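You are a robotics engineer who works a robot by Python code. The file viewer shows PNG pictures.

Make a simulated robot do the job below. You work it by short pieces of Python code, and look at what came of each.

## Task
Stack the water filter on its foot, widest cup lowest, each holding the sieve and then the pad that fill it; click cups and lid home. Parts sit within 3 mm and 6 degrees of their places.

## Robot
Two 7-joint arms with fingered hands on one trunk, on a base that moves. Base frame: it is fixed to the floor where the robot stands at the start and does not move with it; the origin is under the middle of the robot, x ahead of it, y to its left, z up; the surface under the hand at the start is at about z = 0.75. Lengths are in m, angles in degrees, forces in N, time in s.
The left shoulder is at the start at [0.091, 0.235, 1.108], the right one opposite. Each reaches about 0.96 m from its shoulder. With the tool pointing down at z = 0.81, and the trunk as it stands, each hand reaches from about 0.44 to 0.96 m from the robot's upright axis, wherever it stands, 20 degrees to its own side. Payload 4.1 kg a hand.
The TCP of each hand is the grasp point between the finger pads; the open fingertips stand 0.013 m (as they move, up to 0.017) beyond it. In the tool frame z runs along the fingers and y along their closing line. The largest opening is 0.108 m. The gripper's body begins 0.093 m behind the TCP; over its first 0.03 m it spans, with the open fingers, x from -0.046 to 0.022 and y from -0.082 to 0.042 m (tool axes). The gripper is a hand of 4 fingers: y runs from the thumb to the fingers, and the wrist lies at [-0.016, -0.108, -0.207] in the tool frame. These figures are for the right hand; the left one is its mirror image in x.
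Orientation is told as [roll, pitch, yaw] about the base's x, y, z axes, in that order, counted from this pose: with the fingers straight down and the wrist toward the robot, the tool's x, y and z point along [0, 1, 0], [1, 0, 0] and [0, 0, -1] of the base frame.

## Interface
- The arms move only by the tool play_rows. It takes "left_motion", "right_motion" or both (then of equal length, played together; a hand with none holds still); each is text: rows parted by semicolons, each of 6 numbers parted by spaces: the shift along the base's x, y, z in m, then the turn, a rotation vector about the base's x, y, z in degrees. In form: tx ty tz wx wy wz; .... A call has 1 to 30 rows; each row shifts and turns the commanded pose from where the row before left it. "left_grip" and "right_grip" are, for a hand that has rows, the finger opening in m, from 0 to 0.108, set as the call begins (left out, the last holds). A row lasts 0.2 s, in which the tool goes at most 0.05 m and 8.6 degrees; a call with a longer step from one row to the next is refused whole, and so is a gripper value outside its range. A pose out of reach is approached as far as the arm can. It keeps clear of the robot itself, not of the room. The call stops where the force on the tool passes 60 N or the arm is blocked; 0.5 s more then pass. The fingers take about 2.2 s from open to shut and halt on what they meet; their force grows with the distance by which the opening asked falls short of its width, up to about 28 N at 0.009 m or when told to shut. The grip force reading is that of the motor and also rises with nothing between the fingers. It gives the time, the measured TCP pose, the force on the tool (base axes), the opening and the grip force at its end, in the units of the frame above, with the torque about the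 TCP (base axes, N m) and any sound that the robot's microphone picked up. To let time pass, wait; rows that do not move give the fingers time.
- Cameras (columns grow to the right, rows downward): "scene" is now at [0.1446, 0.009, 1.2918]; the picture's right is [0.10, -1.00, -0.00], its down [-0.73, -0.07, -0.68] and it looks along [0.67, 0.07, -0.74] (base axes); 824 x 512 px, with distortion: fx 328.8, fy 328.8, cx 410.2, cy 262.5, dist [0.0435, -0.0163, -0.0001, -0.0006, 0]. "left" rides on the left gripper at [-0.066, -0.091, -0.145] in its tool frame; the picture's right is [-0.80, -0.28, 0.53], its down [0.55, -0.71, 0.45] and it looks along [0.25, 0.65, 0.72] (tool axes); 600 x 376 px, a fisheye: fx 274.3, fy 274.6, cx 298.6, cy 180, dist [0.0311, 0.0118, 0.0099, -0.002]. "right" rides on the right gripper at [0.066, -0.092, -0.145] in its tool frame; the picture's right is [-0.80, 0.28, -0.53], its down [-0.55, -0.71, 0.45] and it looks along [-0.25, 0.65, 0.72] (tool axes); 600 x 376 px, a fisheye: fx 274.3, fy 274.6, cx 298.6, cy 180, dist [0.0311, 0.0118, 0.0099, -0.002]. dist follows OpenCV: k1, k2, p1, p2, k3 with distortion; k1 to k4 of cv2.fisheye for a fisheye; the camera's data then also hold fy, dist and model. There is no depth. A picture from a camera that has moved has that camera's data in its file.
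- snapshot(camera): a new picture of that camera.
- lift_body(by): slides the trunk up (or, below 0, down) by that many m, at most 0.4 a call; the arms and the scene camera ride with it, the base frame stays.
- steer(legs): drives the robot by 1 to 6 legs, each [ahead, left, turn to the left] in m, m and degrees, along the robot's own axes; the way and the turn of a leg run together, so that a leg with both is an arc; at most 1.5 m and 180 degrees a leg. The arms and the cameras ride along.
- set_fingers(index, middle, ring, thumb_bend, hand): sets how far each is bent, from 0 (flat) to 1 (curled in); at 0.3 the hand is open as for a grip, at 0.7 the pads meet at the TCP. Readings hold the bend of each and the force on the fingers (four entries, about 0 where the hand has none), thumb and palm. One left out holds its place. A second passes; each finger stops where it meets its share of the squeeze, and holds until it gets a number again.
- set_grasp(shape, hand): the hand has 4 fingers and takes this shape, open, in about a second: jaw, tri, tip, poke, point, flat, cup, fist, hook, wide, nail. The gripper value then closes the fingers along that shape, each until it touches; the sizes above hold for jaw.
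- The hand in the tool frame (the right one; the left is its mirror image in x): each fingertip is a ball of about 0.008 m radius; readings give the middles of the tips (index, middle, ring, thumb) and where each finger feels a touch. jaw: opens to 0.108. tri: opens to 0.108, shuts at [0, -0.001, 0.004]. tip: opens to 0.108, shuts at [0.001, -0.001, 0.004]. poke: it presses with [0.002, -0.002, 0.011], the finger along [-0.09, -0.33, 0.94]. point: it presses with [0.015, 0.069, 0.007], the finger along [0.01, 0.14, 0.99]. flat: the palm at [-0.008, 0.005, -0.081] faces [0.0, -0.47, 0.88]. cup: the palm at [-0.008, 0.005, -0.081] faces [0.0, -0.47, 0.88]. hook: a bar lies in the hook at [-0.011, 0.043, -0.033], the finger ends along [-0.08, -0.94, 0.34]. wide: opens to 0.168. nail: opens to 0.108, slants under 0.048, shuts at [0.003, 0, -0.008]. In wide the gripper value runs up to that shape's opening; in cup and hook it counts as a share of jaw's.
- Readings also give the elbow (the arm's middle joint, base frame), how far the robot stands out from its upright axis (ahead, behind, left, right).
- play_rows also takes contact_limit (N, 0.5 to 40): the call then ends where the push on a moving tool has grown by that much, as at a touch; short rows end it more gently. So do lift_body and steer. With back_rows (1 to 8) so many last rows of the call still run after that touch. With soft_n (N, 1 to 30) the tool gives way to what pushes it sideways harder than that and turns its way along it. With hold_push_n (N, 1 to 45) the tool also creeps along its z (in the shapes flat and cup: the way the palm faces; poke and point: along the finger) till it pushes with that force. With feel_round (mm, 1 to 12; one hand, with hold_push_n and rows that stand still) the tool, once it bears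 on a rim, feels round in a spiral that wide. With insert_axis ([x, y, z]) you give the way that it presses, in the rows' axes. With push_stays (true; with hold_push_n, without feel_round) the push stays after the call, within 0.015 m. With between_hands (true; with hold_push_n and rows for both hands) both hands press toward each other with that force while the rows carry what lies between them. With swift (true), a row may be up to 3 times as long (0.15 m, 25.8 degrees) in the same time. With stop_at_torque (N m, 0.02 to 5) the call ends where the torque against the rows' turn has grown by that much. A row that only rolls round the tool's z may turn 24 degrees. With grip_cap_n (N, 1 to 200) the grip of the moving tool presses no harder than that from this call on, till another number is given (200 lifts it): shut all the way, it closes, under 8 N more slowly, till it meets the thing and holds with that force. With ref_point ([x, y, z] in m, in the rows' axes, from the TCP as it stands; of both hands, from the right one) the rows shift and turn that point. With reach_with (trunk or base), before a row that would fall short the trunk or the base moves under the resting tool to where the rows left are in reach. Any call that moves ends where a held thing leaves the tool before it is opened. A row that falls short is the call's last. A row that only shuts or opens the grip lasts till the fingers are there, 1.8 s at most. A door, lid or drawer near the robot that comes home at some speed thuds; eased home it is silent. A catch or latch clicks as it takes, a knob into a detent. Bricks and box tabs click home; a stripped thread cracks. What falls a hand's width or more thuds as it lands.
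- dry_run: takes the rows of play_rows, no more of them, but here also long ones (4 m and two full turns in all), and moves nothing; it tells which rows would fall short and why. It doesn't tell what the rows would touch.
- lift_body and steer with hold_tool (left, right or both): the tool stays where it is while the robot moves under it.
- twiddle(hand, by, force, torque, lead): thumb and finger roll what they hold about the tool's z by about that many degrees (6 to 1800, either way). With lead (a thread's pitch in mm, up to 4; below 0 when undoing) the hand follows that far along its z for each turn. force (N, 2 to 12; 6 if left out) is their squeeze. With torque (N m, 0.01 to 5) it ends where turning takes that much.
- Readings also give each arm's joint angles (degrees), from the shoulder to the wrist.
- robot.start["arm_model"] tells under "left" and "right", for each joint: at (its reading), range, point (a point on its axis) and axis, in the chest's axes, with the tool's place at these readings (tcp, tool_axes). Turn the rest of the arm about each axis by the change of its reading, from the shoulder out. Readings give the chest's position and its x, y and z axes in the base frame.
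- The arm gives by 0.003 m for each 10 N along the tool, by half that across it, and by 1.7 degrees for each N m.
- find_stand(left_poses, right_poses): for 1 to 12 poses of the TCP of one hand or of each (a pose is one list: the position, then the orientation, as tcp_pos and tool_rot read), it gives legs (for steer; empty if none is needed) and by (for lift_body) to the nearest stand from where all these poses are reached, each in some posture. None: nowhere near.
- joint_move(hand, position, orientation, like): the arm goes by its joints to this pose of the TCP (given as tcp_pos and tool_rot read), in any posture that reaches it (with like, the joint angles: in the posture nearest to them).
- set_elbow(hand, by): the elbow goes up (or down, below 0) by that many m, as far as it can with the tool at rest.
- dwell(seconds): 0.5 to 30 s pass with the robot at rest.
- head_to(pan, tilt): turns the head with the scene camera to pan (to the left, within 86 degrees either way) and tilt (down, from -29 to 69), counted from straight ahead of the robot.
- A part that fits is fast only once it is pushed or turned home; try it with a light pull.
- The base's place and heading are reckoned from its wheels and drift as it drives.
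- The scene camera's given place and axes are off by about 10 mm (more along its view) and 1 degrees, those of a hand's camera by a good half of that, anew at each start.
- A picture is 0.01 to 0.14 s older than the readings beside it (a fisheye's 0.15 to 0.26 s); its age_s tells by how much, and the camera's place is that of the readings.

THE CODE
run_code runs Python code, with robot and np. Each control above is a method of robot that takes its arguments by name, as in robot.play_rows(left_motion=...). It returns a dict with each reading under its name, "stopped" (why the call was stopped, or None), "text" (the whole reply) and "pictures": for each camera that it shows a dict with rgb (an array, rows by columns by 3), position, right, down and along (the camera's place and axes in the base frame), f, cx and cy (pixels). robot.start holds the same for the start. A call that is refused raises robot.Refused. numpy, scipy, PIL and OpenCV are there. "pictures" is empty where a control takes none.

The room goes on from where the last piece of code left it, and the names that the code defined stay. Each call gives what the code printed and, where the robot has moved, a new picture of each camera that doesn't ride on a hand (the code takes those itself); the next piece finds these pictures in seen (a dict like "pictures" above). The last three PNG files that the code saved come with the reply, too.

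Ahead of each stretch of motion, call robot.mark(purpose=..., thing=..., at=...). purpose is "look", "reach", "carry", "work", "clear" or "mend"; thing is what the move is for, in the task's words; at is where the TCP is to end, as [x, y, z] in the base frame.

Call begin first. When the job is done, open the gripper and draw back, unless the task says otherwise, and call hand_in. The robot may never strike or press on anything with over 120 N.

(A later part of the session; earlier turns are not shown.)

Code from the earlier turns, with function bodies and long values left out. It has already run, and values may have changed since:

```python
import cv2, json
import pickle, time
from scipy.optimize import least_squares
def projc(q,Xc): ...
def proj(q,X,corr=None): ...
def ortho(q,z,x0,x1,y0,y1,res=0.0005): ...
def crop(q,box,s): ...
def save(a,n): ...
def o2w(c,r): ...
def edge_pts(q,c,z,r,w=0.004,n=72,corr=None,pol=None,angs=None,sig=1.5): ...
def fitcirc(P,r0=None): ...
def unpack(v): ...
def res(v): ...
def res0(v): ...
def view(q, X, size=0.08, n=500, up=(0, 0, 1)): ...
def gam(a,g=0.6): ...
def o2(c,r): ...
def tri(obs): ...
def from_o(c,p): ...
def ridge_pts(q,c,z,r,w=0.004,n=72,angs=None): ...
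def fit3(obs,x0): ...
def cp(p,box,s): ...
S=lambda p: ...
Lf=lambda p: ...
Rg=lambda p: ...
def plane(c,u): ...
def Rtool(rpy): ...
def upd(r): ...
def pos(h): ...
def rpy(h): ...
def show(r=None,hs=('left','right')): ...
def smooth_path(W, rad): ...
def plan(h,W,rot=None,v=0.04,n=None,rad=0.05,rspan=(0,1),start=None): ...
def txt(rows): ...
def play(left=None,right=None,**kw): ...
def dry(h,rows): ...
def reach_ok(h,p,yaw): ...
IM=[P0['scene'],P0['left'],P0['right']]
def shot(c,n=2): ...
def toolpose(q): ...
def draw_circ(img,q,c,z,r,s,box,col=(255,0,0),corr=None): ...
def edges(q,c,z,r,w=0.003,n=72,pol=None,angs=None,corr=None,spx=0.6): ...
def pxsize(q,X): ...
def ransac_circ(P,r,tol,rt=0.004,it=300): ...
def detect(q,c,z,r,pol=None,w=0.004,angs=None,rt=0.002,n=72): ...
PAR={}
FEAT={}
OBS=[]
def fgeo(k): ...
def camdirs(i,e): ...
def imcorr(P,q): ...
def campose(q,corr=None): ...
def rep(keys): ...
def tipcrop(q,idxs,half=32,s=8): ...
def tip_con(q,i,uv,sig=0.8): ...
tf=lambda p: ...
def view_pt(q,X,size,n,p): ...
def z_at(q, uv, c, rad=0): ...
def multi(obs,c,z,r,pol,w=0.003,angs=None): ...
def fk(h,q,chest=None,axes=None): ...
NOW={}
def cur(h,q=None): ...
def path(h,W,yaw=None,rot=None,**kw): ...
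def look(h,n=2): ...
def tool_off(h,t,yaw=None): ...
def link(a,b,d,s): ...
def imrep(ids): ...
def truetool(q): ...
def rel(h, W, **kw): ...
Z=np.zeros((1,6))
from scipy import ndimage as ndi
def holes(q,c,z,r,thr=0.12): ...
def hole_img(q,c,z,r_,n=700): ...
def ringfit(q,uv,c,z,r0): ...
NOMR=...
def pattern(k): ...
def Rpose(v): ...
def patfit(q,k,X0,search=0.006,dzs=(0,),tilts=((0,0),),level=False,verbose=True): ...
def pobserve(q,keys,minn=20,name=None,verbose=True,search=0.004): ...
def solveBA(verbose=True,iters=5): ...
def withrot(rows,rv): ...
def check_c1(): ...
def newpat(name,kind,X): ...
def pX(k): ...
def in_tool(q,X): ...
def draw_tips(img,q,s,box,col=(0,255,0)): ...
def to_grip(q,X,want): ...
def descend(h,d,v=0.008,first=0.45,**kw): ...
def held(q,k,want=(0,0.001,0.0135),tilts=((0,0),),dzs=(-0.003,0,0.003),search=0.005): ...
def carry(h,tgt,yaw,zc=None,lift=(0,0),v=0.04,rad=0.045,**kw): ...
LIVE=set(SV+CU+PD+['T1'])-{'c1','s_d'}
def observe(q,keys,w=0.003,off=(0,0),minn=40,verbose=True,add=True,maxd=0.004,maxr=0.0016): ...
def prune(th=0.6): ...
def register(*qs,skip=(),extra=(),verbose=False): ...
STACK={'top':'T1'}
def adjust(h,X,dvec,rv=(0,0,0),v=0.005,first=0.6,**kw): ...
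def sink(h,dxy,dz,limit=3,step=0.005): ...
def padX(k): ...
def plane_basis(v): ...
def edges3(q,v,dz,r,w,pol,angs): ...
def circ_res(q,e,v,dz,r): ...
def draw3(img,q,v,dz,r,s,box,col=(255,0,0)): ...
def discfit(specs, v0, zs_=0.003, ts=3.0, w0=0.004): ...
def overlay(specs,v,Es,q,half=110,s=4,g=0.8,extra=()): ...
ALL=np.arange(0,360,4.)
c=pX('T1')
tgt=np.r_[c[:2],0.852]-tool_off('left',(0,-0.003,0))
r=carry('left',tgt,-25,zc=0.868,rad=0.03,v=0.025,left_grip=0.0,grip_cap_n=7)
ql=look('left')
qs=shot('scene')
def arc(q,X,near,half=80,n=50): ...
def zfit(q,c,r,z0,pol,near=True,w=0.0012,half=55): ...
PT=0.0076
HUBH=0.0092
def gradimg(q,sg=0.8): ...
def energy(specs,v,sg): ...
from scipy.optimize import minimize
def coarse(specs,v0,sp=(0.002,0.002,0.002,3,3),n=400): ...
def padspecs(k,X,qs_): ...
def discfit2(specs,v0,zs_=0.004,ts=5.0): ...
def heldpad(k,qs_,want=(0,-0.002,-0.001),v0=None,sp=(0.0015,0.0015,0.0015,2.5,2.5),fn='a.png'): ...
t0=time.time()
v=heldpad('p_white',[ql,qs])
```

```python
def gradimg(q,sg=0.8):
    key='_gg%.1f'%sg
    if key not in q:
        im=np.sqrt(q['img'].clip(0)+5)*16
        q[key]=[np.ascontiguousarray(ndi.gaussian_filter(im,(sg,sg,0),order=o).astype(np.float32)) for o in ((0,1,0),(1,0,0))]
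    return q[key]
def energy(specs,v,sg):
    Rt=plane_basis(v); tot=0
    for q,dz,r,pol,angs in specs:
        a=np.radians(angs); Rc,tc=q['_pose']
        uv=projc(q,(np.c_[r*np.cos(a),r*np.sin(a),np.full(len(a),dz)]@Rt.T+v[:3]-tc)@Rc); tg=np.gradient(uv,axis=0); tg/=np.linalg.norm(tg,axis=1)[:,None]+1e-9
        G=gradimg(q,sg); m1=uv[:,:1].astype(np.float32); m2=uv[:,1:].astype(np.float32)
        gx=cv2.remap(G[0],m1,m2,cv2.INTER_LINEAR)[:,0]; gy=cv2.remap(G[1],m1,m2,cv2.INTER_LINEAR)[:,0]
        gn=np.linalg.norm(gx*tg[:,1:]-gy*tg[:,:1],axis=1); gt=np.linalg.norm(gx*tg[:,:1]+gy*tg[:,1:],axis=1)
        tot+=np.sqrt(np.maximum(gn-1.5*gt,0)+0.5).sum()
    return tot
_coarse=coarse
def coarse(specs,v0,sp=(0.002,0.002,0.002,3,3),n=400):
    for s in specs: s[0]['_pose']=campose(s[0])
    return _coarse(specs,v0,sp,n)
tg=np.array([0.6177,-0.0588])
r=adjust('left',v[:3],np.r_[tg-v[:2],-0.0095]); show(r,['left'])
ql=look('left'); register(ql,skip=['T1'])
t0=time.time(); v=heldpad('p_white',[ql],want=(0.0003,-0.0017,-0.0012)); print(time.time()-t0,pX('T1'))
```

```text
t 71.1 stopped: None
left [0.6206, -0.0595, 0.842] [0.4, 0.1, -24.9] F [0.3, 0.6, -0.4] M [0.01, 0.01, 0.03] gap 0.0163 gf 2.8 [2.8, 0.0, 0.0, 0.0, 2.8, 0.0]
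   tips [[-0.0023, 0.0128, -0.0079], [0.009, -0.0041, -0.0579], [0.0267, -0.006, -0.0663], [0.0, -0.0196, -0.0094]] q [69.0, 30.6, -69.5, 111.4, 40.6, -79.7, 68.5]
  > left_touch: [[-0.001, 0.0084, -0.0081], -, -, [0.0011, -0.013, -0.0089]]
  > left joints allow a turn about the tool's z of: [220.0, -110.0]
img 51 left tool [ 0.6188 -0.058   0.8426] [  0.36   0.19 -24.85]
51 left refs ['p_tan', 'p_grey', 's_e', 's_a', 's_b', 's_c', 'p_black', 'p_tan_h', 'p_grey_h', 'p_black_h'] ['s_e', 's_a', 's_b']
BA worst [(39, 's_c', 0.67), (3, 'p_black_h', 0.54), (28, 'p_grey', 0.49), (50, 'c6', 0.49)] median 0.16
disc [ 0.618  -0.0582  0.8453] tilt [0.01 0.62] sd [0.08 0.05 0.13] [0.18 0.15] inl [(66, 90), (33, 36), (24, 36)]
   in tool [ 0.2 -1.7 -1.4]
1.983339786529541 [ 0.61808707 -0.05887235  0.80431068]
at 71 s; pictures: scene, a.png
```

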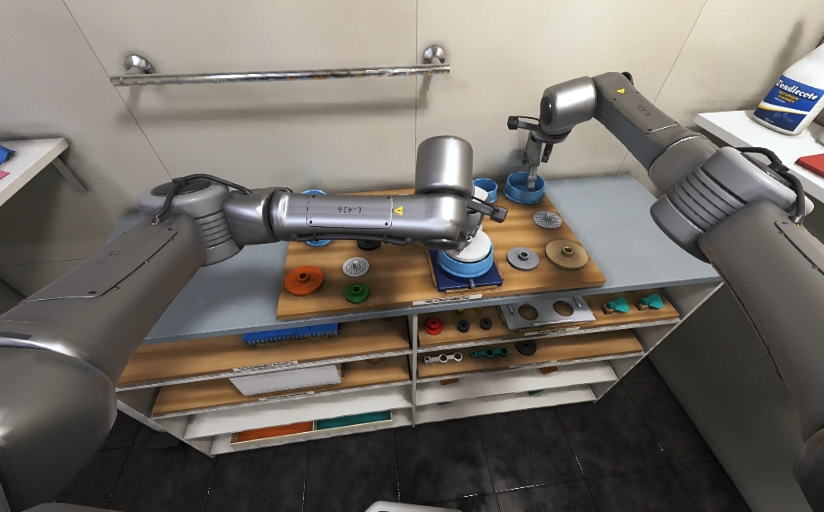

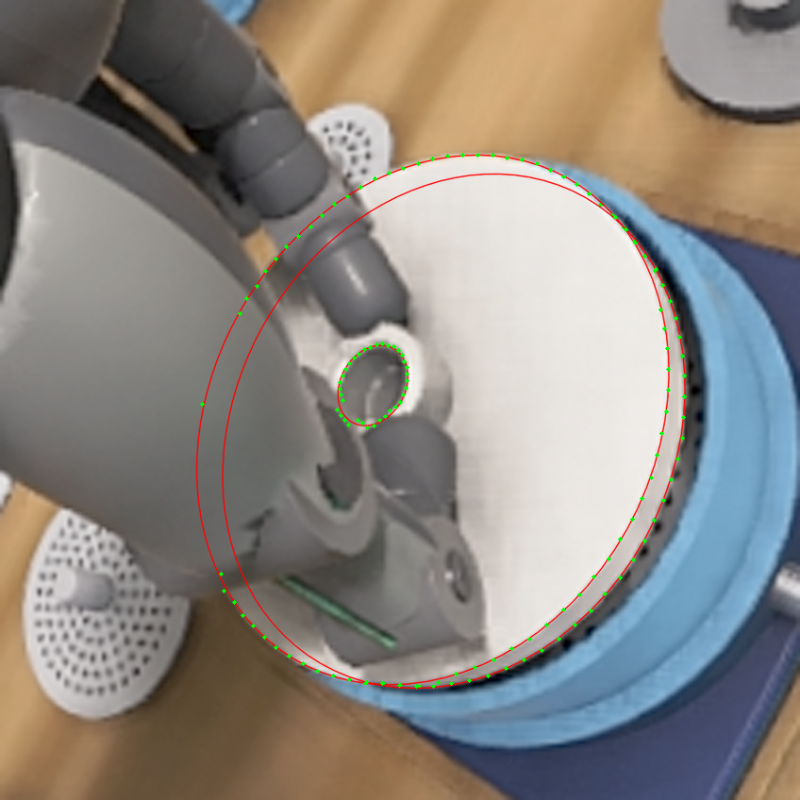

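```python
r=sink('left',tg-v[:2],-0.030,limit=3,step=0.004); show(r,['left'])
ql=look('left'); qs=shot('scene'); register(ql,skip=['T1'])
v=heldpad('p_white',[ql],want=(0.0003,-0.0017,-0.0012)); save(view(qs,(*c[:2],0.83),0.08,800),'b.png')
```

```text
t 73.7 stopped: stopped in row 9 (left hand): the force on the tool changed by as much as was asked; the commanded pose now lies on the row's line, as far along as the tool got
left [0.6194, -0.0602, 0.8152] [0.4, 0.1, -24.9] F [1.1, -2.0, 1.1] M [0.01, -0.01, -0.02] gap 0.0163 gf 4.5 [6.1, 0.0, 0.0, 0.0, 3.3, 0.0]
   tips [[-0.0025, 0.0128, -0.0084], [0.0087, -0.0044, -0.0587], [0.0275, -0.0064, -0.0675], [0.0, -0.0196, -0.0094]] q [66.4, 29.8, -71.0, 110.2, 37.4, -77.9, 68.5]
  > left_touch: [[-0.0017, 0.0092, -0.0058], -, -, [0.0012, -0.0118, -0.0086]]
  > left joints allow a turn about the tool's z of: [220.0, -110.0]
  > stopped in row 9 (left hand): the force on the tool changed by as much as was asked; the commanded pose now lies on the row's line, as far along as the tool got
img 52 left tool [ 0.6183 -0.0588  0.8126] [  0.3    0.17 -24.97]
52 left refs ['p_tan', 'p_grey', 's_e', 'c2', 's_b', 'p_black', 'p_tan_h', 'p_grey_h', 'p_black_h'] ['s_e', 's_a', 's_b']
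BA worst [(39, 's_c', 0.68), (3, 'p_black_h', 0.54), (28, 'p_grey', 0.49), (50, 'c6', 0.49)] median 0.16
disc [ 0.6215 -0.0579  0.8106] tilt [-2.24  1.64] sd [0.17 0.06 0.24] [0.27 0.21] inl [(37, 90), (10, 36), (20, 36)]
   in tool [1.6 1.9 2.7]
at 74 s; pictures: scene, a.png, b.png
```

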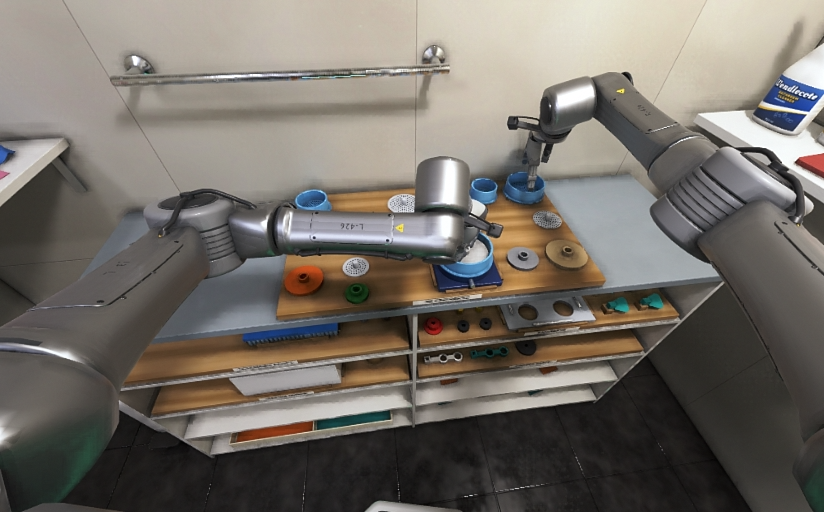

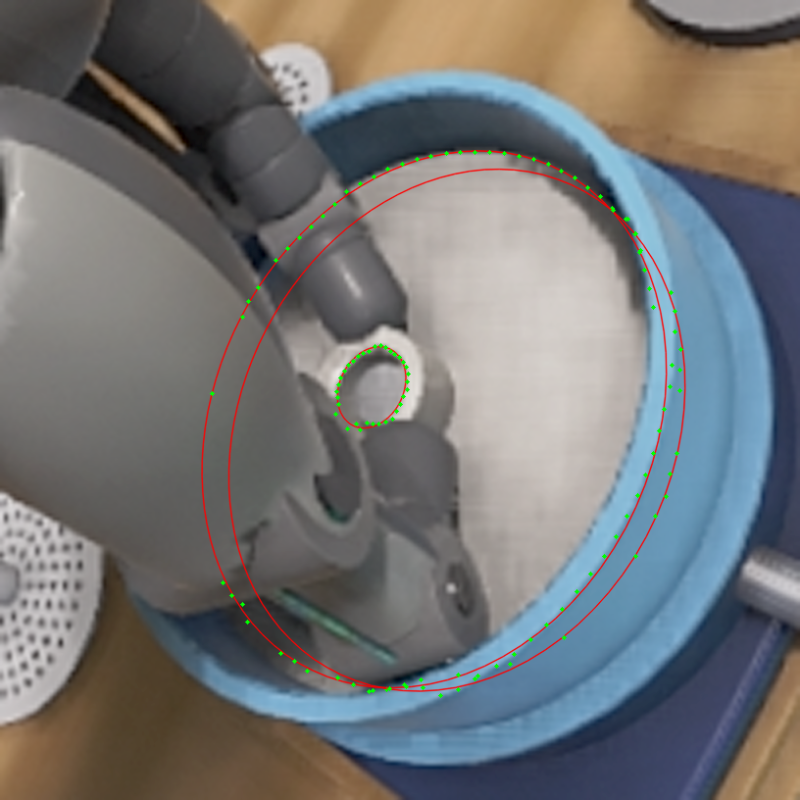

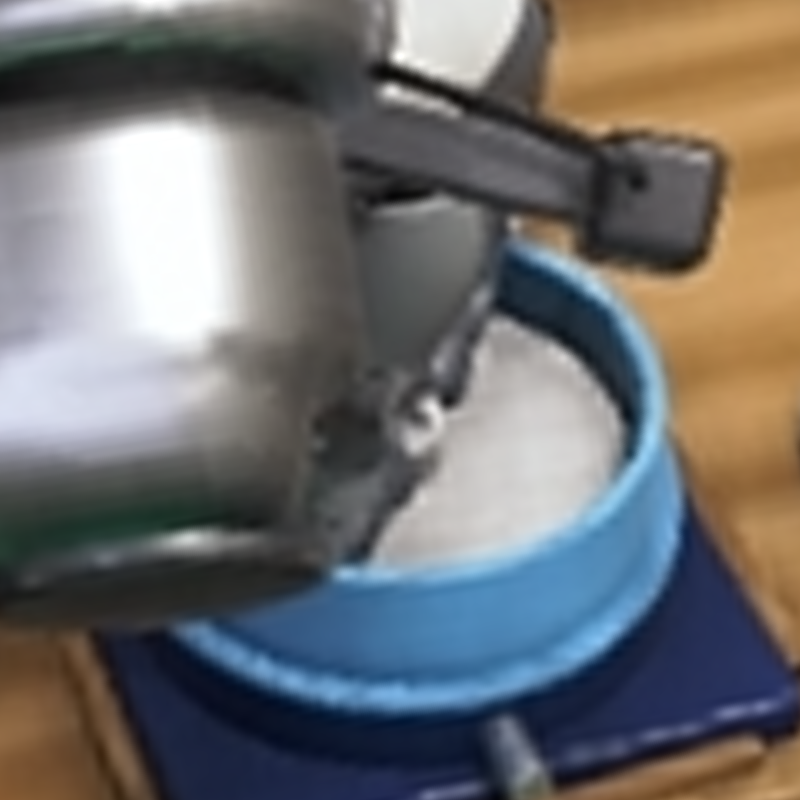

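```python
robot.mark(purpose="clear",thing="white pad",at=[0.618,-0.059,0.87])
r=play(left=Z,left_grip=0.024); show(r,['left'])
r=play(left=rel('left',[[0,0,0.058]],v=0.015)); show(r,['left'])
ql=look('left'); register(ql,skip=['T1'])
save(crop(ql,(150,60,600,376),3),'a.png')
```

```text
t 75.2 stopped: None
left [0.6211, -0.0611, 0.8143] [0.4, 0.2, -24.8] F [4.2, -2.4, 0.6] M [0.06, 0.08, 0.01] gap 0.0242 gf 0.0 [0.5, 0.0, 0.0, 0.1, 5.2, 0.1]
   tips [[-0.0018, 0.0169, -0.0085], [0.0087, -0.0044, -0.0587], [0.0275, -0.0064, -0.0675], [0.0001, -0.0218, -0.0088]] q [66.5, 29.7, -71.0, 110.1, 37.5, -78.0, 68.5]
  > left_mean force: [1.59, -1.86, 0.73]
  > left_touch: [[-0.0056, 0.0144, -0.0006], -, -, [0.0022, -0.0523, -0.0153]]
  > right_mean force: [0.03, -0.19, 0.01]
  > left joints allow a turn about the tool's z of: [220.0, -110.0]
t 77.0 stopped: None
left [0.6208, -0.0607, 0.8724] [0.4, 0.1, -24.9] F [0.1, 0.0, 0.3] M [0.01, 0.01, -0.02] gap 0.0221 gf 0.0 [0.1, 0.0, 0.0, 0.0, 0.0, 0.0]
   tips [[-0.0017, 0.0204, -0.0073], [0.0096, -0.004, -0.0507], [0.026, -0.0073, -0.0599], [0.0003, -0.0205, -0.0066]] q [70.9, 30.8, -66.7, 112.4, 43.5, -82.3, 67.8]
  > left joints allow a turn about the tool's z of: [210.0, -110.0]
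img 54 left tool [ 0.62   -0.058   0.8725] [  0.4    0.25 -24.85]
54 left refs ['p_tan', 'p_grey', 's_e', 's_b', 'c4', 's_c', 'p_black', 'p_tan_h', 'p_grey_h', 'p_black_h'] ['s_e', 's_a', 's_b']
BA worst [(54, 's_c', 0.74), (39, 's_c', 0.68), (3, 'p_black_h', 0.53), (50, 'c6', 0.49)] median 0.16
at 77 s; pictures: scene, a.png
```

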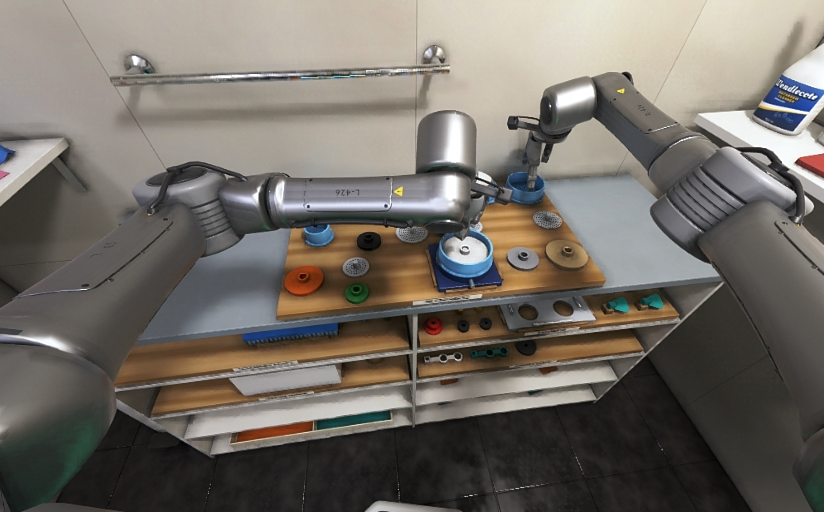

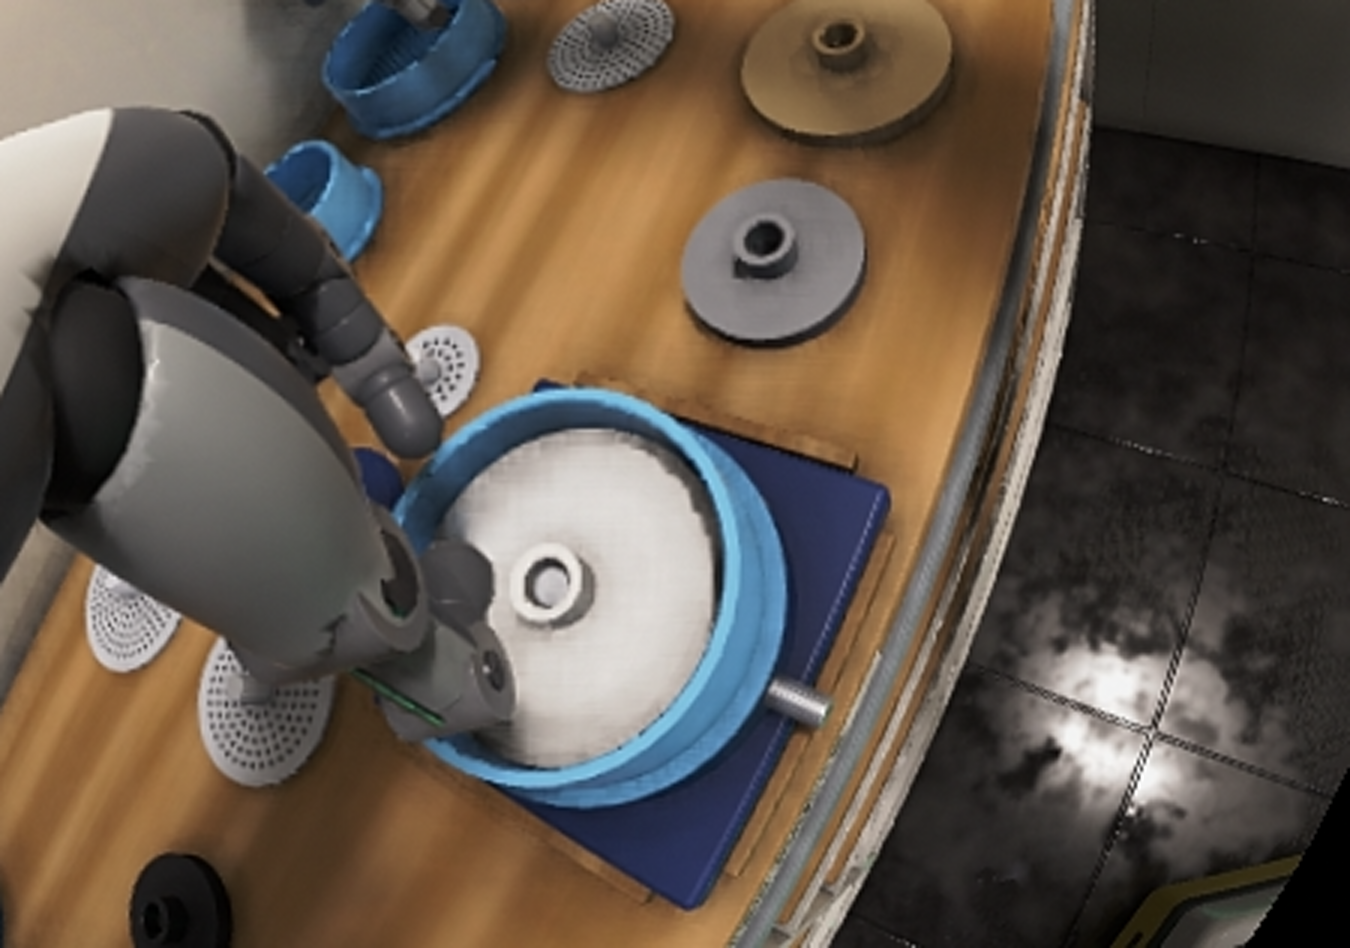

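```python
LIVE.discard('T1'); OBS[:]=[o for o in OBS if not(o[1]=='s_c' and o[0] in(39,54))]
def newstack(name,cup,xy,zr,hub=False):
    PAR.update({name+'.x':xy[0],name+'.y':xy[1]}); PAR.setdefault(cup+'.zr',zr)
    FEAT[name]=dict(x=name+'.x',y=name+'.y',z=cup+'.zr',r=cup+'.r',pol=[1,1,0.5],t='c'); STACK['top']=name
def hubz(q,c,z0):
    v=np.r_[c,z0,0,0]; sp=[(q,0,0.007,None,np.arange(0,360,10.))]
    best=max(np.arange(z0-0.004,z0+0.012,0.0005),key=lambda z:(q.__setitem__('_pose',campose(q)),energy(sp+[(q,0,0.0105,None,np.arange(0,360,10.))],np.r_[c,z,0,0],0.7))[1])
    return round(float(best),4)
def rimfit(qs_,cup,xy,zr,fn=None,zs_=0.0005):
    r=PAR[cup+'.r']; specs=[]
    for q in qs_: specs+=[(q,0,r,None,ALL),(q,0,r+0.003,None,arc(q,np.r_[xy,zr],False,80,40))]
    v=coarse(specs,np.r_[xy,zr,0,0],(0.001,0.001,zs_,0.1,0.1),n=150); v,Es=discfit2(specs,v,zs_=zs_,ts=0.2)
    if fn: save(np.hstack([cv2.resize(overlay(specs,v,Es,qq,int(min(110,max(30,(r+0.02)/pxsize(qq,v[:3])))),5,0.7),(800,800)) for qq in qs_]),fn)
    return v
print(PAR['T1.zr'])
v=rimfit([ql],'c1',pX('T1')[:2],PAR['T1.zr'],'a.png'); print('hub top',hubz(ql,v[:2],0.824),'expected',pX('T1')[2]+0.003+PT+HUBH)
STK=v[:3].copy()
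robot.mark(purpose="reach",thing="second cup",at=[0.898,-0.22,0.798])
upd(robot.set_grasp(shape='tri',hand='left'))
qr=look('right'); register(qr)
dr=to_grip(qr,pX('c2'),(-0.002,0.0015,0.0195)); print(dr)
p=NOW['left'][0]; tl=np.r_[pX('s_a')[:2],0.83]
L_=path('left',[tl+[-0.05,-0.02,0.055],tl+[0,0,0.03],tl],yaw=10,v=0.04,rad=0.03)
R_=rel('right',[[dr[0],dr[1],dr[2]*0.3],dr],n=len(L_),rad=0.005)
r=play(left=L_,right=R_,left_grip=0.032); show(r)
qr=look('right'); ql=look('left'); register(qr,ql)
print(in_tool(qr,pX('c2')),in_tool(ql,pX('s_a')))
save(crop(qr,(0,60,450,376),3),'b.png')
```

```text
0.8319546158566211
disc [ 0.6174 -0.0578  0.8324] tilt [-0.38 -1.07] sd [0.14 0.08 0.26] [0.25 0.26] inl [(68, 90), (28, 40)]
hub top 0.826 expected 0.8241041645463301
img 55 right tool [ 0.8984 -0.221   0.8346] [-0.03 -0.13 -9.83]
55 right refs ['c5', 'c2'] ['c5', 'c2', 'c3']
BA worst [(3, 'p_black_h', 0.53), (28, 'p_grey', 0.49), (50, 'c6', 0.49), (10, 'foot', 0.47)] median 0.16
[-0.0015727   0.00215712 -0.03402914]
t 81.2 stopped: None
left [0.8219, 0.0874, 0.8296] [0.2, 0.0, 10.4] F [0.0, 0.2, 0.0] M [0.01, 0.0, 0.03] gap 0.0305 gf 0.1 [0.0, 0.0, 0.1, 0.0, 0.0, 0.0]
   tips [[-0.0089, 0.0235, 0.0045], [0.0101, 0.0237, 0.0039], [0.0268, -0.0079, -0.0589], [0.0022, -0.0242, 0.0034]] q [72.2, 29.2, -66.8, 74.2, 41.5, -75.4, 72.3]
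right [0.8955, -0.2179, 0.8001] [0.0, -0.1, -9.7] F [-0.9, 0.3, 0.8] M [0.0, -0.04, -0.01] gap 0.1053 gf 0.0 [0.5, 0.1, 0.1, 0.1, 0.0, 0.1]
   tips [[0.0086, 0.0597, 0.0043], [-0.0092, 0.0608, 0.0038], [-0.0277, -0.007, -0.0604], [-0.0073, -0.0614, 0.0024]] q [74.2, 29.0, -48.6, 29.4, -128.7, 55.4, -154.6]
  > right_touch: [[0.0082, 0.0475, -0.0069], -, -, -]
  > left joints allow a turn about the tool's z of: [80.0, -60.0]
  > right joints allow a turn about the tool's z of: [20.0, -10.0]
img 56 right tool [ 0.8957 -0.2185  0.8006] [-0.01 -0.13 -9.86]
img 57 left tool [0.8212 0.0883 0.8284] [ 0.37  0.06 10.23]
56 right refs ['c5'] ['c5', 'c2']
57 left refs ['c5', 's_a', 'c4', 'c3', 's_c'] ['c5', 's_a', 'c2', 's_b', 'c3']
BA worst [(3, 'p_black_h', 0.53), (28, 'p_grey', 0.49), (50, 'c6', 0.49), (10, 'foot', 0.47)] median 0.16
[-0.00152034  0.00200403  0.01996067] [0.00097644 0.00206728 0.05371518]
at 81 s; pictures: scene, a.png, b.png
```

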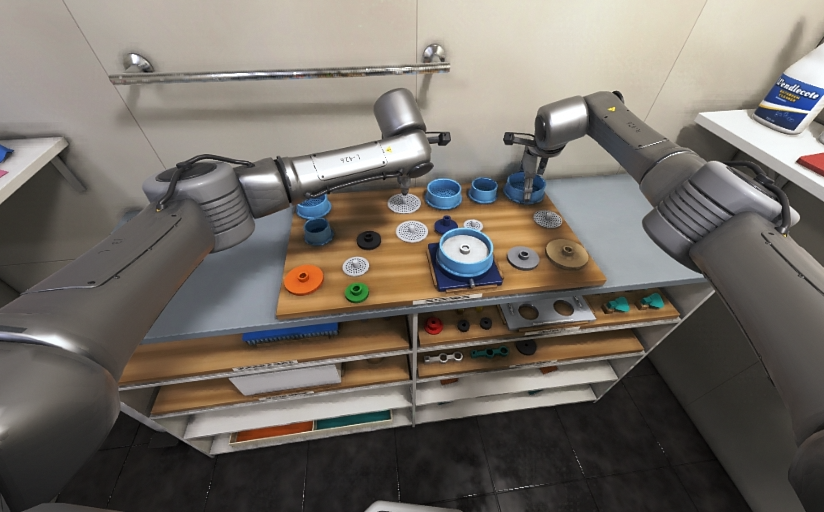

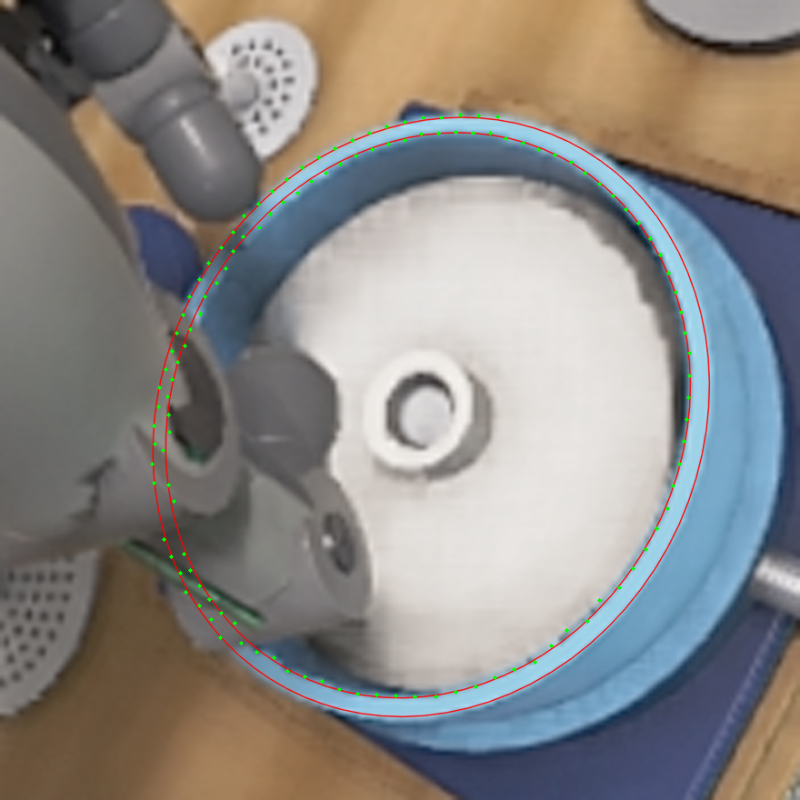

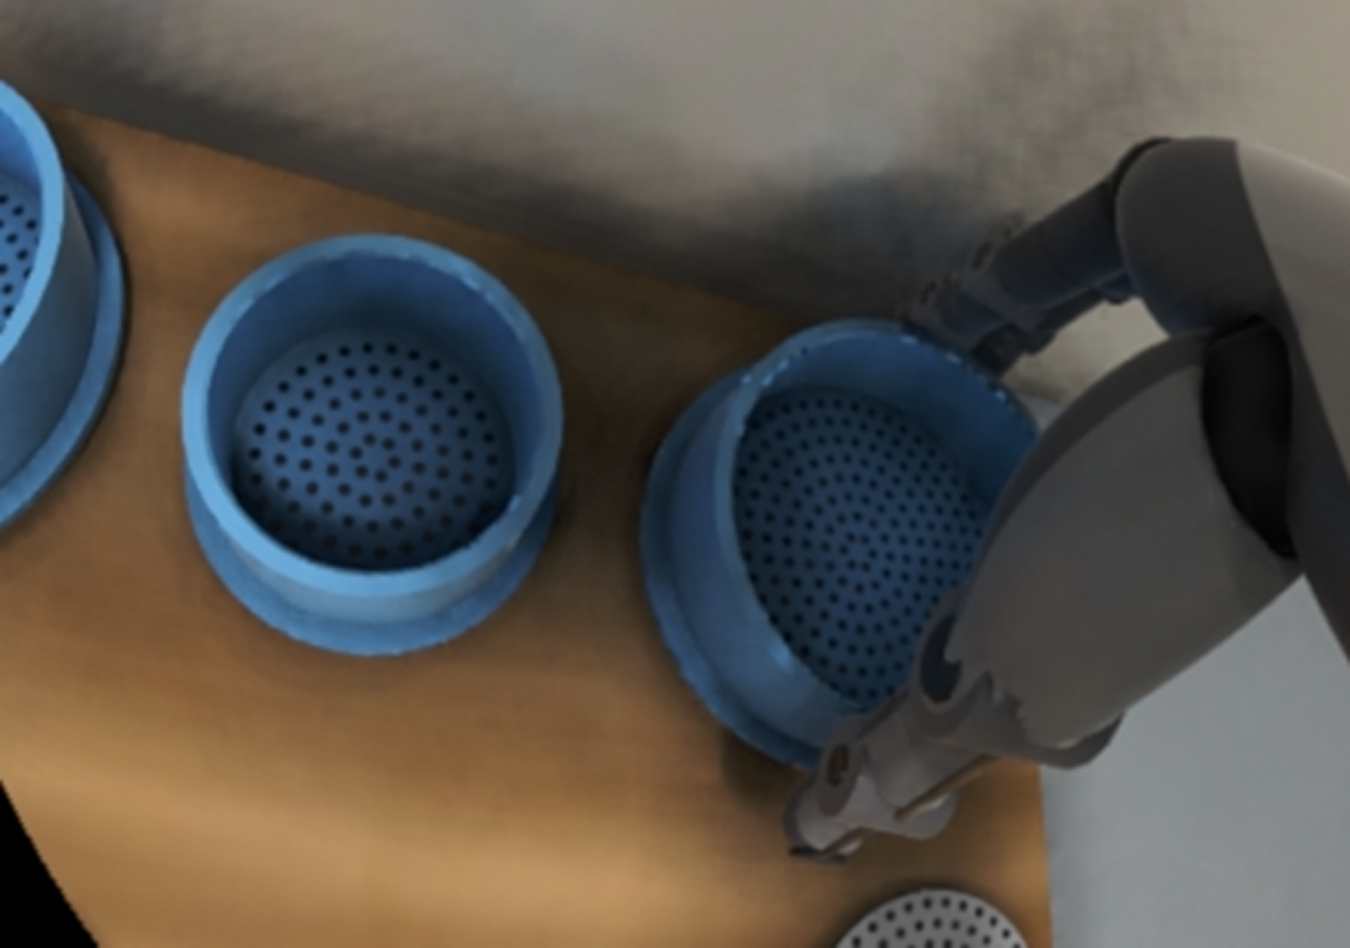

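```python
qs=shot('scene'); register(qs,skip=['c2'])
for i in (24,qs['id']): vv=rimfit([IM[i]],'c1',STK[:2],PAR['T1.zr'],zs_=0.0002)
r=play(right=np.zeros((2,6)),right_grip=0.0,grip_cap_n=200); show(r,['right'])
LIVE.discard('c2'); cur('right')
robot.mark(purpose="carry",thing="second cup",at=[STK[0],STK[1],0.855])
p=NOW['right'][0]; tgt=np.r_[STK[:2],0.874]-tool_off('right',(-0.002,0.003,0),12)
r=play(right=path('right',[p+[-0.005,0,0.07],[0.72,-0.16,0.897],tgt+[0,0,0.024],tgt],yaw=12,v=0.04,rad=0.04,rspan=(0.25,0.95))); show(r,['right'])
qr=look('right'); qs=shot('scene'); register(qr,qs)
d=held(qr,'c2',want=(-0.002,0.003,0.02))
save(crop(qr,(0,0,450,376),3),'a.png'); save(view(qs,(*STK[:2],0.84),0.1,800),'b.png')
```

```text
58 scene refs ['p_orange', 'p_tan', 'c6', 'c5', 'p_grey', 's_e', 'p_green', 's_a', 's_f', 's_b', 'c4', 'c3', 's_c', 'p_black'] []
BA worst [(3, 'p_black_h', 0.53), (50, 'c6', 0.49), (28, 'p_grey', 0.49), (10, 'foot', 0.48)] median 0.16
disc [ 0.6159 -0.0563  0.8321] tilt [ 0.33 -1.08] sd [0.3  0.19 0.21] [0.37 0.27] inl [(45, 90), (28, 40)]
disc [ 0.6154 -0.0556  0.832 ] tilt [ 0.06 -0.  ] sd [0.28 0.22 0.2 ] [0.19 0.16] inl [(47, 90), (28, 40)]
t 82.4 stopped: None
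right [0.8955, -0.2174, 0.8001] [0.0, -0.2, -9.7] F [0.4, 0.2, 0.0] M [0.06, -0.08, -0.03] gap 0.0991 gf 28.5 [11.1, 9.4, 0.0, 0.0, 20.6, 0.0]
   tips [[0.0094, 0.0563, 0.0063], [-0.0089, 0.0527, 0.0039], [-0.0266, -0.0072, -0.0625], [-0.0064, -0.0527, 0.0045]] q [74.1, 29.0, -48.7, 29.6, -128.8, 55.4, -154.4]
  > left_mean force: [-0.19, 0.02, 0.01]
  > right_mean force: [-0.08, 0.03, 0.45]
  > right_touch: [[0.007, 0.0476, -0.0068], [-0.0088, 0.0479, 0.0039], -, [-0.0062, -0.0476, -0.0053]]
  > right joints allow a turn about the tool's z of: [20.0, -10.0]
t 86.2 stopped: None
right [0.6127, -0.057, 0.8717] [0.0, 0.1, 12.3] F [0.3, -0.5, -1.4] M [-0.05, 0.03, 0.03] gap 0.097 gf 28.4 [10.3, 15.2, 0.1, 0.0, 24.9, 0.0]
   tips [[0.0105, 0.0535, 0.0054], [-0.0089, 0.0527, 0.0039], [-0.0277, -0.005, -0.0713], [-0.0059, -0.052, 0.0038]] q [68.1, 44.6, -53.3, 106.7, -128.7, 83.5, -122.6]
  > right_touch: [[0.0091, 0.0467, -0.0069], [-0.0095, 0.0476, 0.0038], -, [-0.0053, -0.0456, -0.0007]]
  > right joints allow a turn about the tool's z of: [60.0, -40.0]
img 59 right tool [ 0.6129 -0.0561  0.8728] [-0.11  0.13 12.14]
59 right refs ['p_tan', 'c6', 'p_grey', 'p_green', 's_a', 's_f', 's_b', 'c3', 'p_black', 'p_tan_h', 'p_green_h', 'p_black_h'] ['s_a', 's_f', 's_b']
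60 scene refs ['p_orange', 'p_tan', 'c6', 'p_grey', 's_e', 'p_green', 's_a', 's_f', 's_b', 'c4', 'p_black'] []
BA worst [(3, 'p_black_h', 0.52), (28, 'p_grey', 0.49), (50, 'c6', 0.49), (10, 'foot', 0.48)] median 0.16
pat 59 c2 n 154 / 216 rms 0.09 [ 0.6122 -0.0594  0.8537] tilt [0.6 1.1] ph 5.7 sdz 0.10
   in tool [-2.   0.2 19.2]
at 86 s; pictures: scene, a.png, b.png
```

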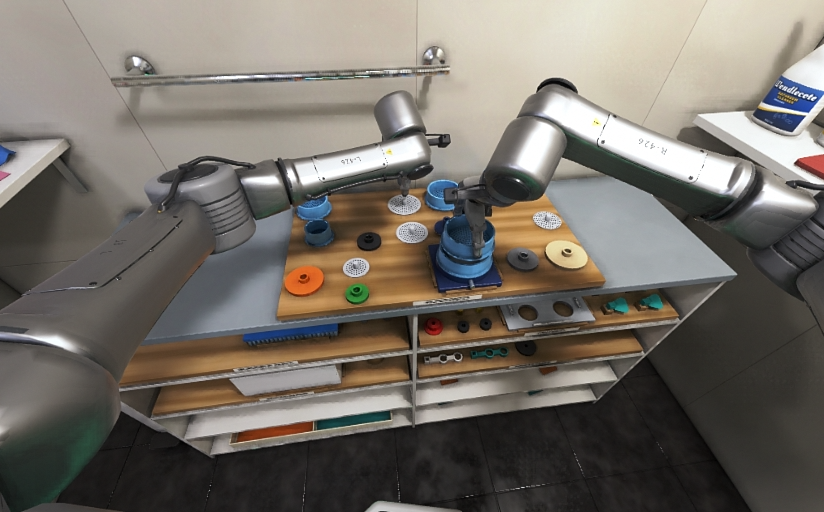

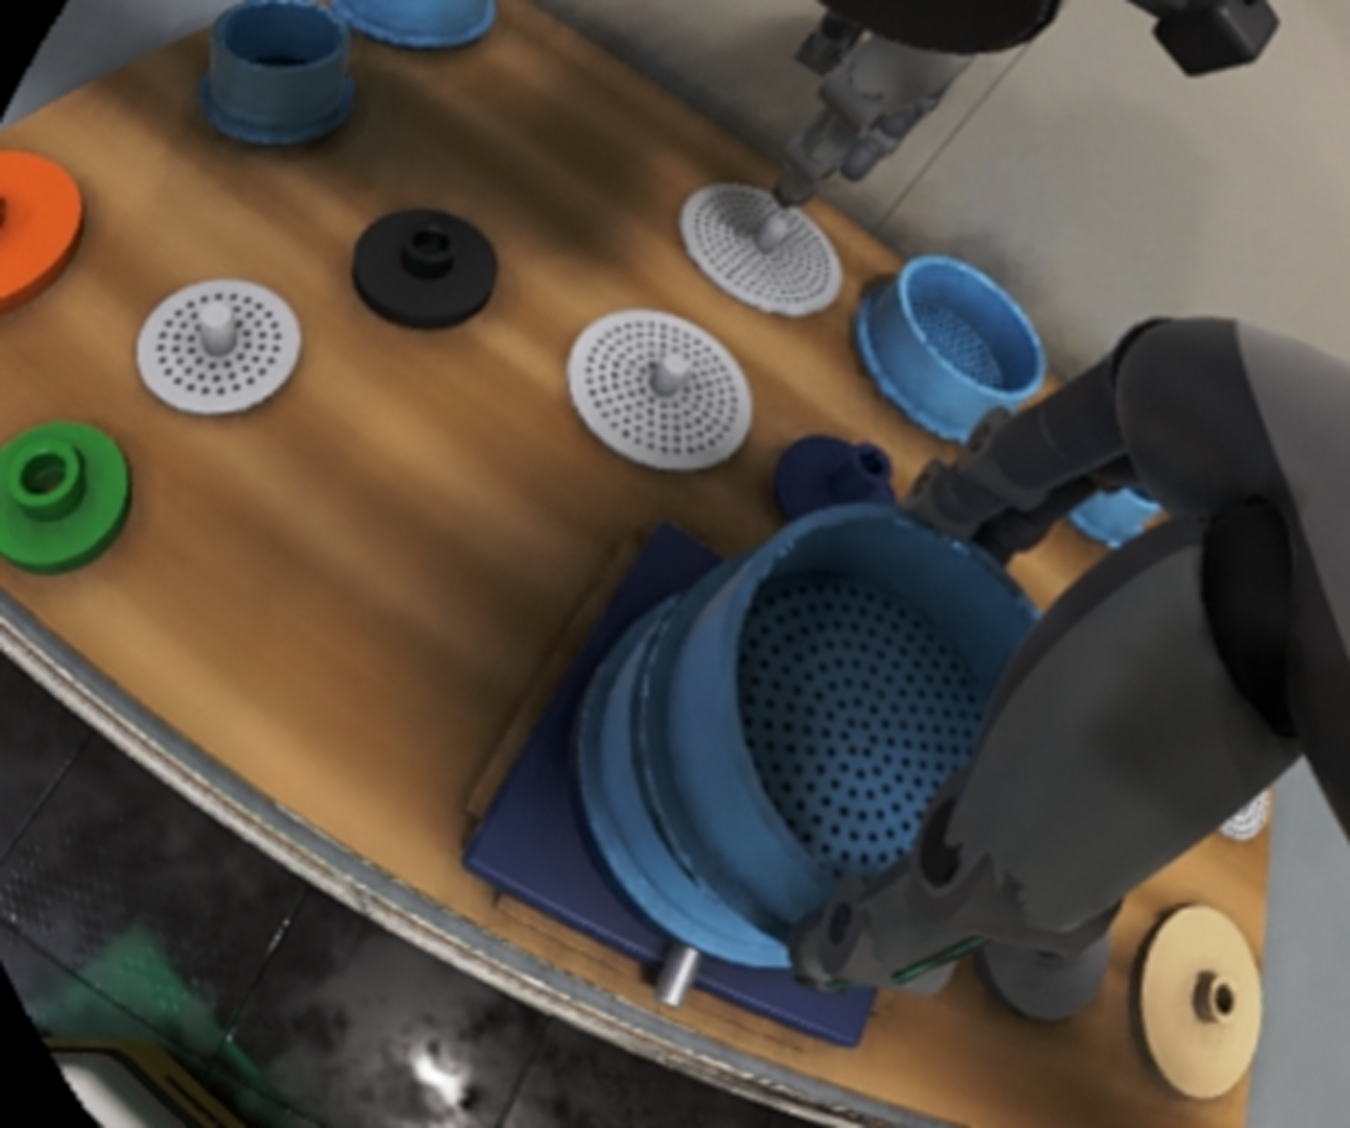

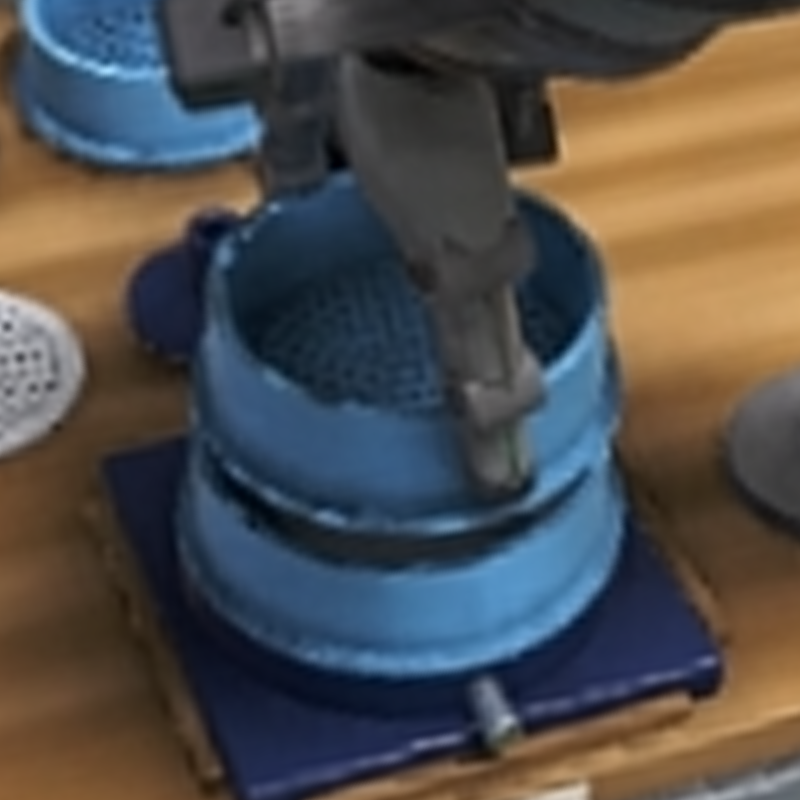

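```python
def flange_pts(q,c,z=0.8005,r=0.057,w=0.003):
    return edges3(q,np.r_[c[:2],z,0,0],0,r,w,[-0.5,-1,-0.7],arc(q,c,True,88,60))
c=pX('T1'); O=[(IM[i],flange_pts(IM[i],c)) for i in (22,23,27,28,29,30,31,33,49,51)]
s=least_squares(lambda x:np.concatenate([circ_res(q,e,np.r_[c[:2],x[0],0,0],0,x[1])/0.3 for q,e in O if len(e)]),[0.8005,0.057],loss='cauchy',x_scale=0.001); FZ,FR=s.x; print(FZ,FR,np.median(np.abs(s.fun))*0.3)
def stackxy(q,c0=None):
    c0=STK[:2] if c0 is None else c0; x=np.array(c0[:2])
    for w in (0.003,0.0018):
        e=flange_pts(q,x,FZ,FR,max(w,1.5*pxsize(q,[*x,FZ])))
        if len(e)<12: return None
        s=least_squares(lambda x:circ_res(q,e,np.r_[x,FZ,0,0],0,FR)/0.3,x,loss='cauchy',x_scale=0.001); x=s.x
    sd=np.sqrt(np.diag(np.linalg.inv(s.jac.T@s.jac)))
    print('stack',q['id'],q['cam'],x.round(4),'inl',int((np.abs(s.fun)<1.7).sum()),'sd',(sd*1000).round(2)); return x
for i in (22,27,28,29,31,33,37,49,51,52,54,59,24,38,58,60): stackxy(IM[i],c)
```

```text
0.8020463221045839 0.05811998237794161 0.2529393940467435
stack 22 left [ 0.6183 -0.0589] inl 46 sd [0.08 0.11]
stack 27 right [ 0.6181 -0.0589] inl 50 sd [0.06 0.08]
stack 28 left [ 0.6181 -0.0585] inl 58 sd [0.08 0.1 ]
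stack 29 right [ 0.6179 -0.0588] inl 50 sd [0.06 0.07]
stack 31 right [ 0.6179 -0.0589] inl 50 sd [0.05 0.06]
stack 33 left [ 0.6183 -0.0584] inl 54 sd [0.07 0.08]
stack 37 left [ 0.6182 -0.0586] inl 52 sd [0.08 0.08]
stack 49 left [ 0.6182 -0.0589] inl 57 sd [0.05 0.06]
stack 51 left [ 0.6181 -0.0589] inl 58 sd [0.05 0.06]
stack 52 left [ 0.6181 -0.0585] inl 55 sd [0.05 0.06]
stack 54 left [ 0.6177 -0.0579] inl 58 sd [0.05 0.06]
stack 59 right [ 0.6176 -0.0579] inl 43 sd [0.07 0.09]
stack 24 scene [ 0.6184 -0.059 ] inl 58 sd [0.16 0.15]
stack 38 scene [ 0.6184 -0.059 ] inl 57 sd [0.18 0.17]
stack 58 scene [ 0.618 -0.058] inl 55 sd [0.18 0.2 ]
stack 60 scene [ 0.6174 -0.0576] inl 58 sd [0.17 0.16]
at 86 s; pictures: none, as the robot has not moved
```

```python
STK=np.array([0.6177,-0.0579,0.832])
def measure(h,k,want,other=None):
    q=look(h); qs_=[q]+([look(other)] if other else []); register(*qs_)
    xy=stackxy(q)
    if k[0]=='p': v=heldpad(k,[q],want=want)
    else:
        d=held(q,k,want=want,tilts=((0,0),(4,0),(-4,0),(0,4),(0,-4))); v=d['v'][:5]
    return q,v,xy
v=d['v']
r=adjust('right',v[:3],np.r_[STK[:2]-v[:2],-0.009],rv=np.r_[-np.degrees(v[3:5]),0]); show(r,['right'])
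qr,v,xy=measure('right','c2',(-0.002,0,0.019)); print('off',((v[:2]-xy)*1000).round(1),'gap',round((v[2]-0.0088-STK[2])*1000,1))
```

```text
t 87.5 stopped: None
right [0.6179, -0.0551, 0.8635] [-1.1, -1.2, 12.5] F [-0.2, -0.4, -0.9] M [0.0, 0.02, 0.01] gap 0.0969 gf 28.4 [9.9, 15.1, 0.0, 0.0, 24.6, 0.0]
   tips [[0.0105, 0.0535, 0.0054], [-0.0089, 0.0527, 0.0039], [-0.0277, -0.005, -0.0713], [-0.0067, -0.0516, 0.0022]] q [67.9, 44.0, -54.4, 106.2, -131.0, 82.7, -122.5]
  > right_touch: [[0.0086, 0.0467, -0.0072], [-0.0091, 0.0486, 0.0037], -, [-0.0063, -0.0461, 0.0]]
  > right joints allow a turn about the tool's z of: [60.0, -40.0]
img 61 right tool [ 0.6197 -0.0545  0.8633] [-1.02 -1.11 12.21]
61 right refs ['p_tan', 'c6', 'p_grey', 's_a', 's_f', 's_b', 'p_black', 'p_tan_h', 'p_grey_h', 'p_black_h'] ['s_a', 's_f', 's_b']
BA worst [(3, 'p_black_h', 0.52), (28, 'p_grey', 0.5), (50, 'c6', 0.49), (10, 'foot', 0.48)] median 0.16
stack 61 right [ 0.6175 -0.0578] inl 47 sd [0.06 0.08]
pat 61 c2 n 154 / 216 rms 0.09 [ 0.6196 -0.0571  0.8446] tilt [-0.05 -0.02] ph 5.8 sdz 0.10
   in tool [-1.9  0.2 19.2]
off [2.1 0.7] gap 3.8
at 88 s; pictures: scene
```

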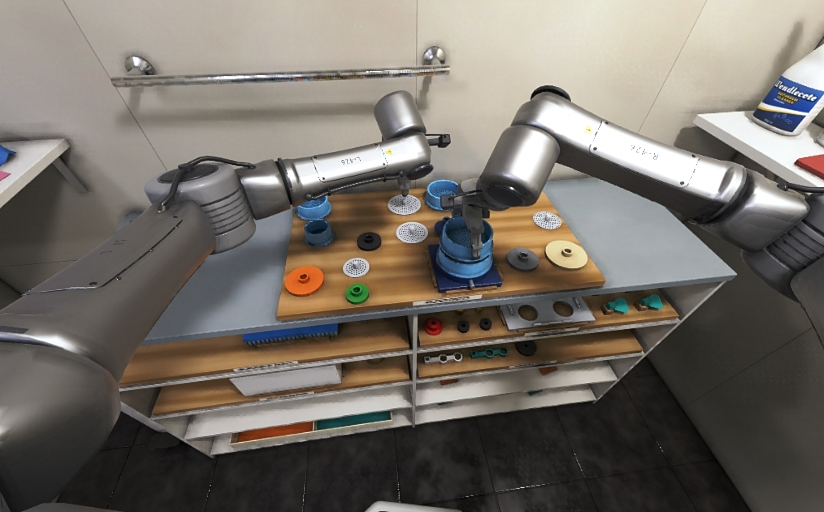

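```python
def trim(h,dxy,dz):
    return play(**{h:[[dxy[0]*0.6,dxy[1]*0.6,dz*0.4,0,0,0],[dxy[0]*0.4,dxy[1]*0.4,dz*0.6,0,0,0]]})
r=trim('right',xy-v[:2],-0.002)
qr,v,xy=measure('right','c2',(-0.002,0,0.019)); print('off',((v[:2]-xy)*1000).round(1),'gap',round((v[2]-0.0088-STK[2])*1000,1))
if np.linalg.norm(v[:2]-xy)<0.0009:
    robot.mark(purpose="work",thing="second cup",at=[STK[0],STK[1],0.855])
    e=(xy-v[:2]); r=play(right=[[e[0],e[1],-0.001,0,0,0]]+[[0,0,-0.002,0,0,0]]*8,contact_limit=14); show(r,['right'])
    qr,v,xy=measure('right','c2',(-0.002,0,0.019)); print('off',((v[:2]-xy)*1000).round(1),'floor above rim',round((v[2]-STK[2])*1000,1))
```

```text
img 62 right tool [ 0.6176 -0.0556  0.8624] [-1.07 -1.13 12.26]
62 right refs ['p_tan', 'p_grey', 's_a', 's_f', 's_b', 'c3', 'p_black', 'p_tan_h', 'p_black_h'] ['s_a', 's_f', 's_b']
BA worst [(3, 'p_black_h', 0.51), (28, 'p_grey', 0.5), (50, 'c6', 0.49), (10, 'foot', 0.48)] median 0.16
stack 62 right [ 0.6176 -0.0578] inl 51 sd [0.06 0.08]
pat 62 c2 n 154 / 216 rms 0.09 [ 0.6187 -0.0585  0.8429] tilt [-0.24 -0.25] ph 5.9 sdz 0.10
   in tool [-2.   0.2 19.2]
off [ 1.1 -0.7] gap 2.1
at 88 s; pictures: scene
```

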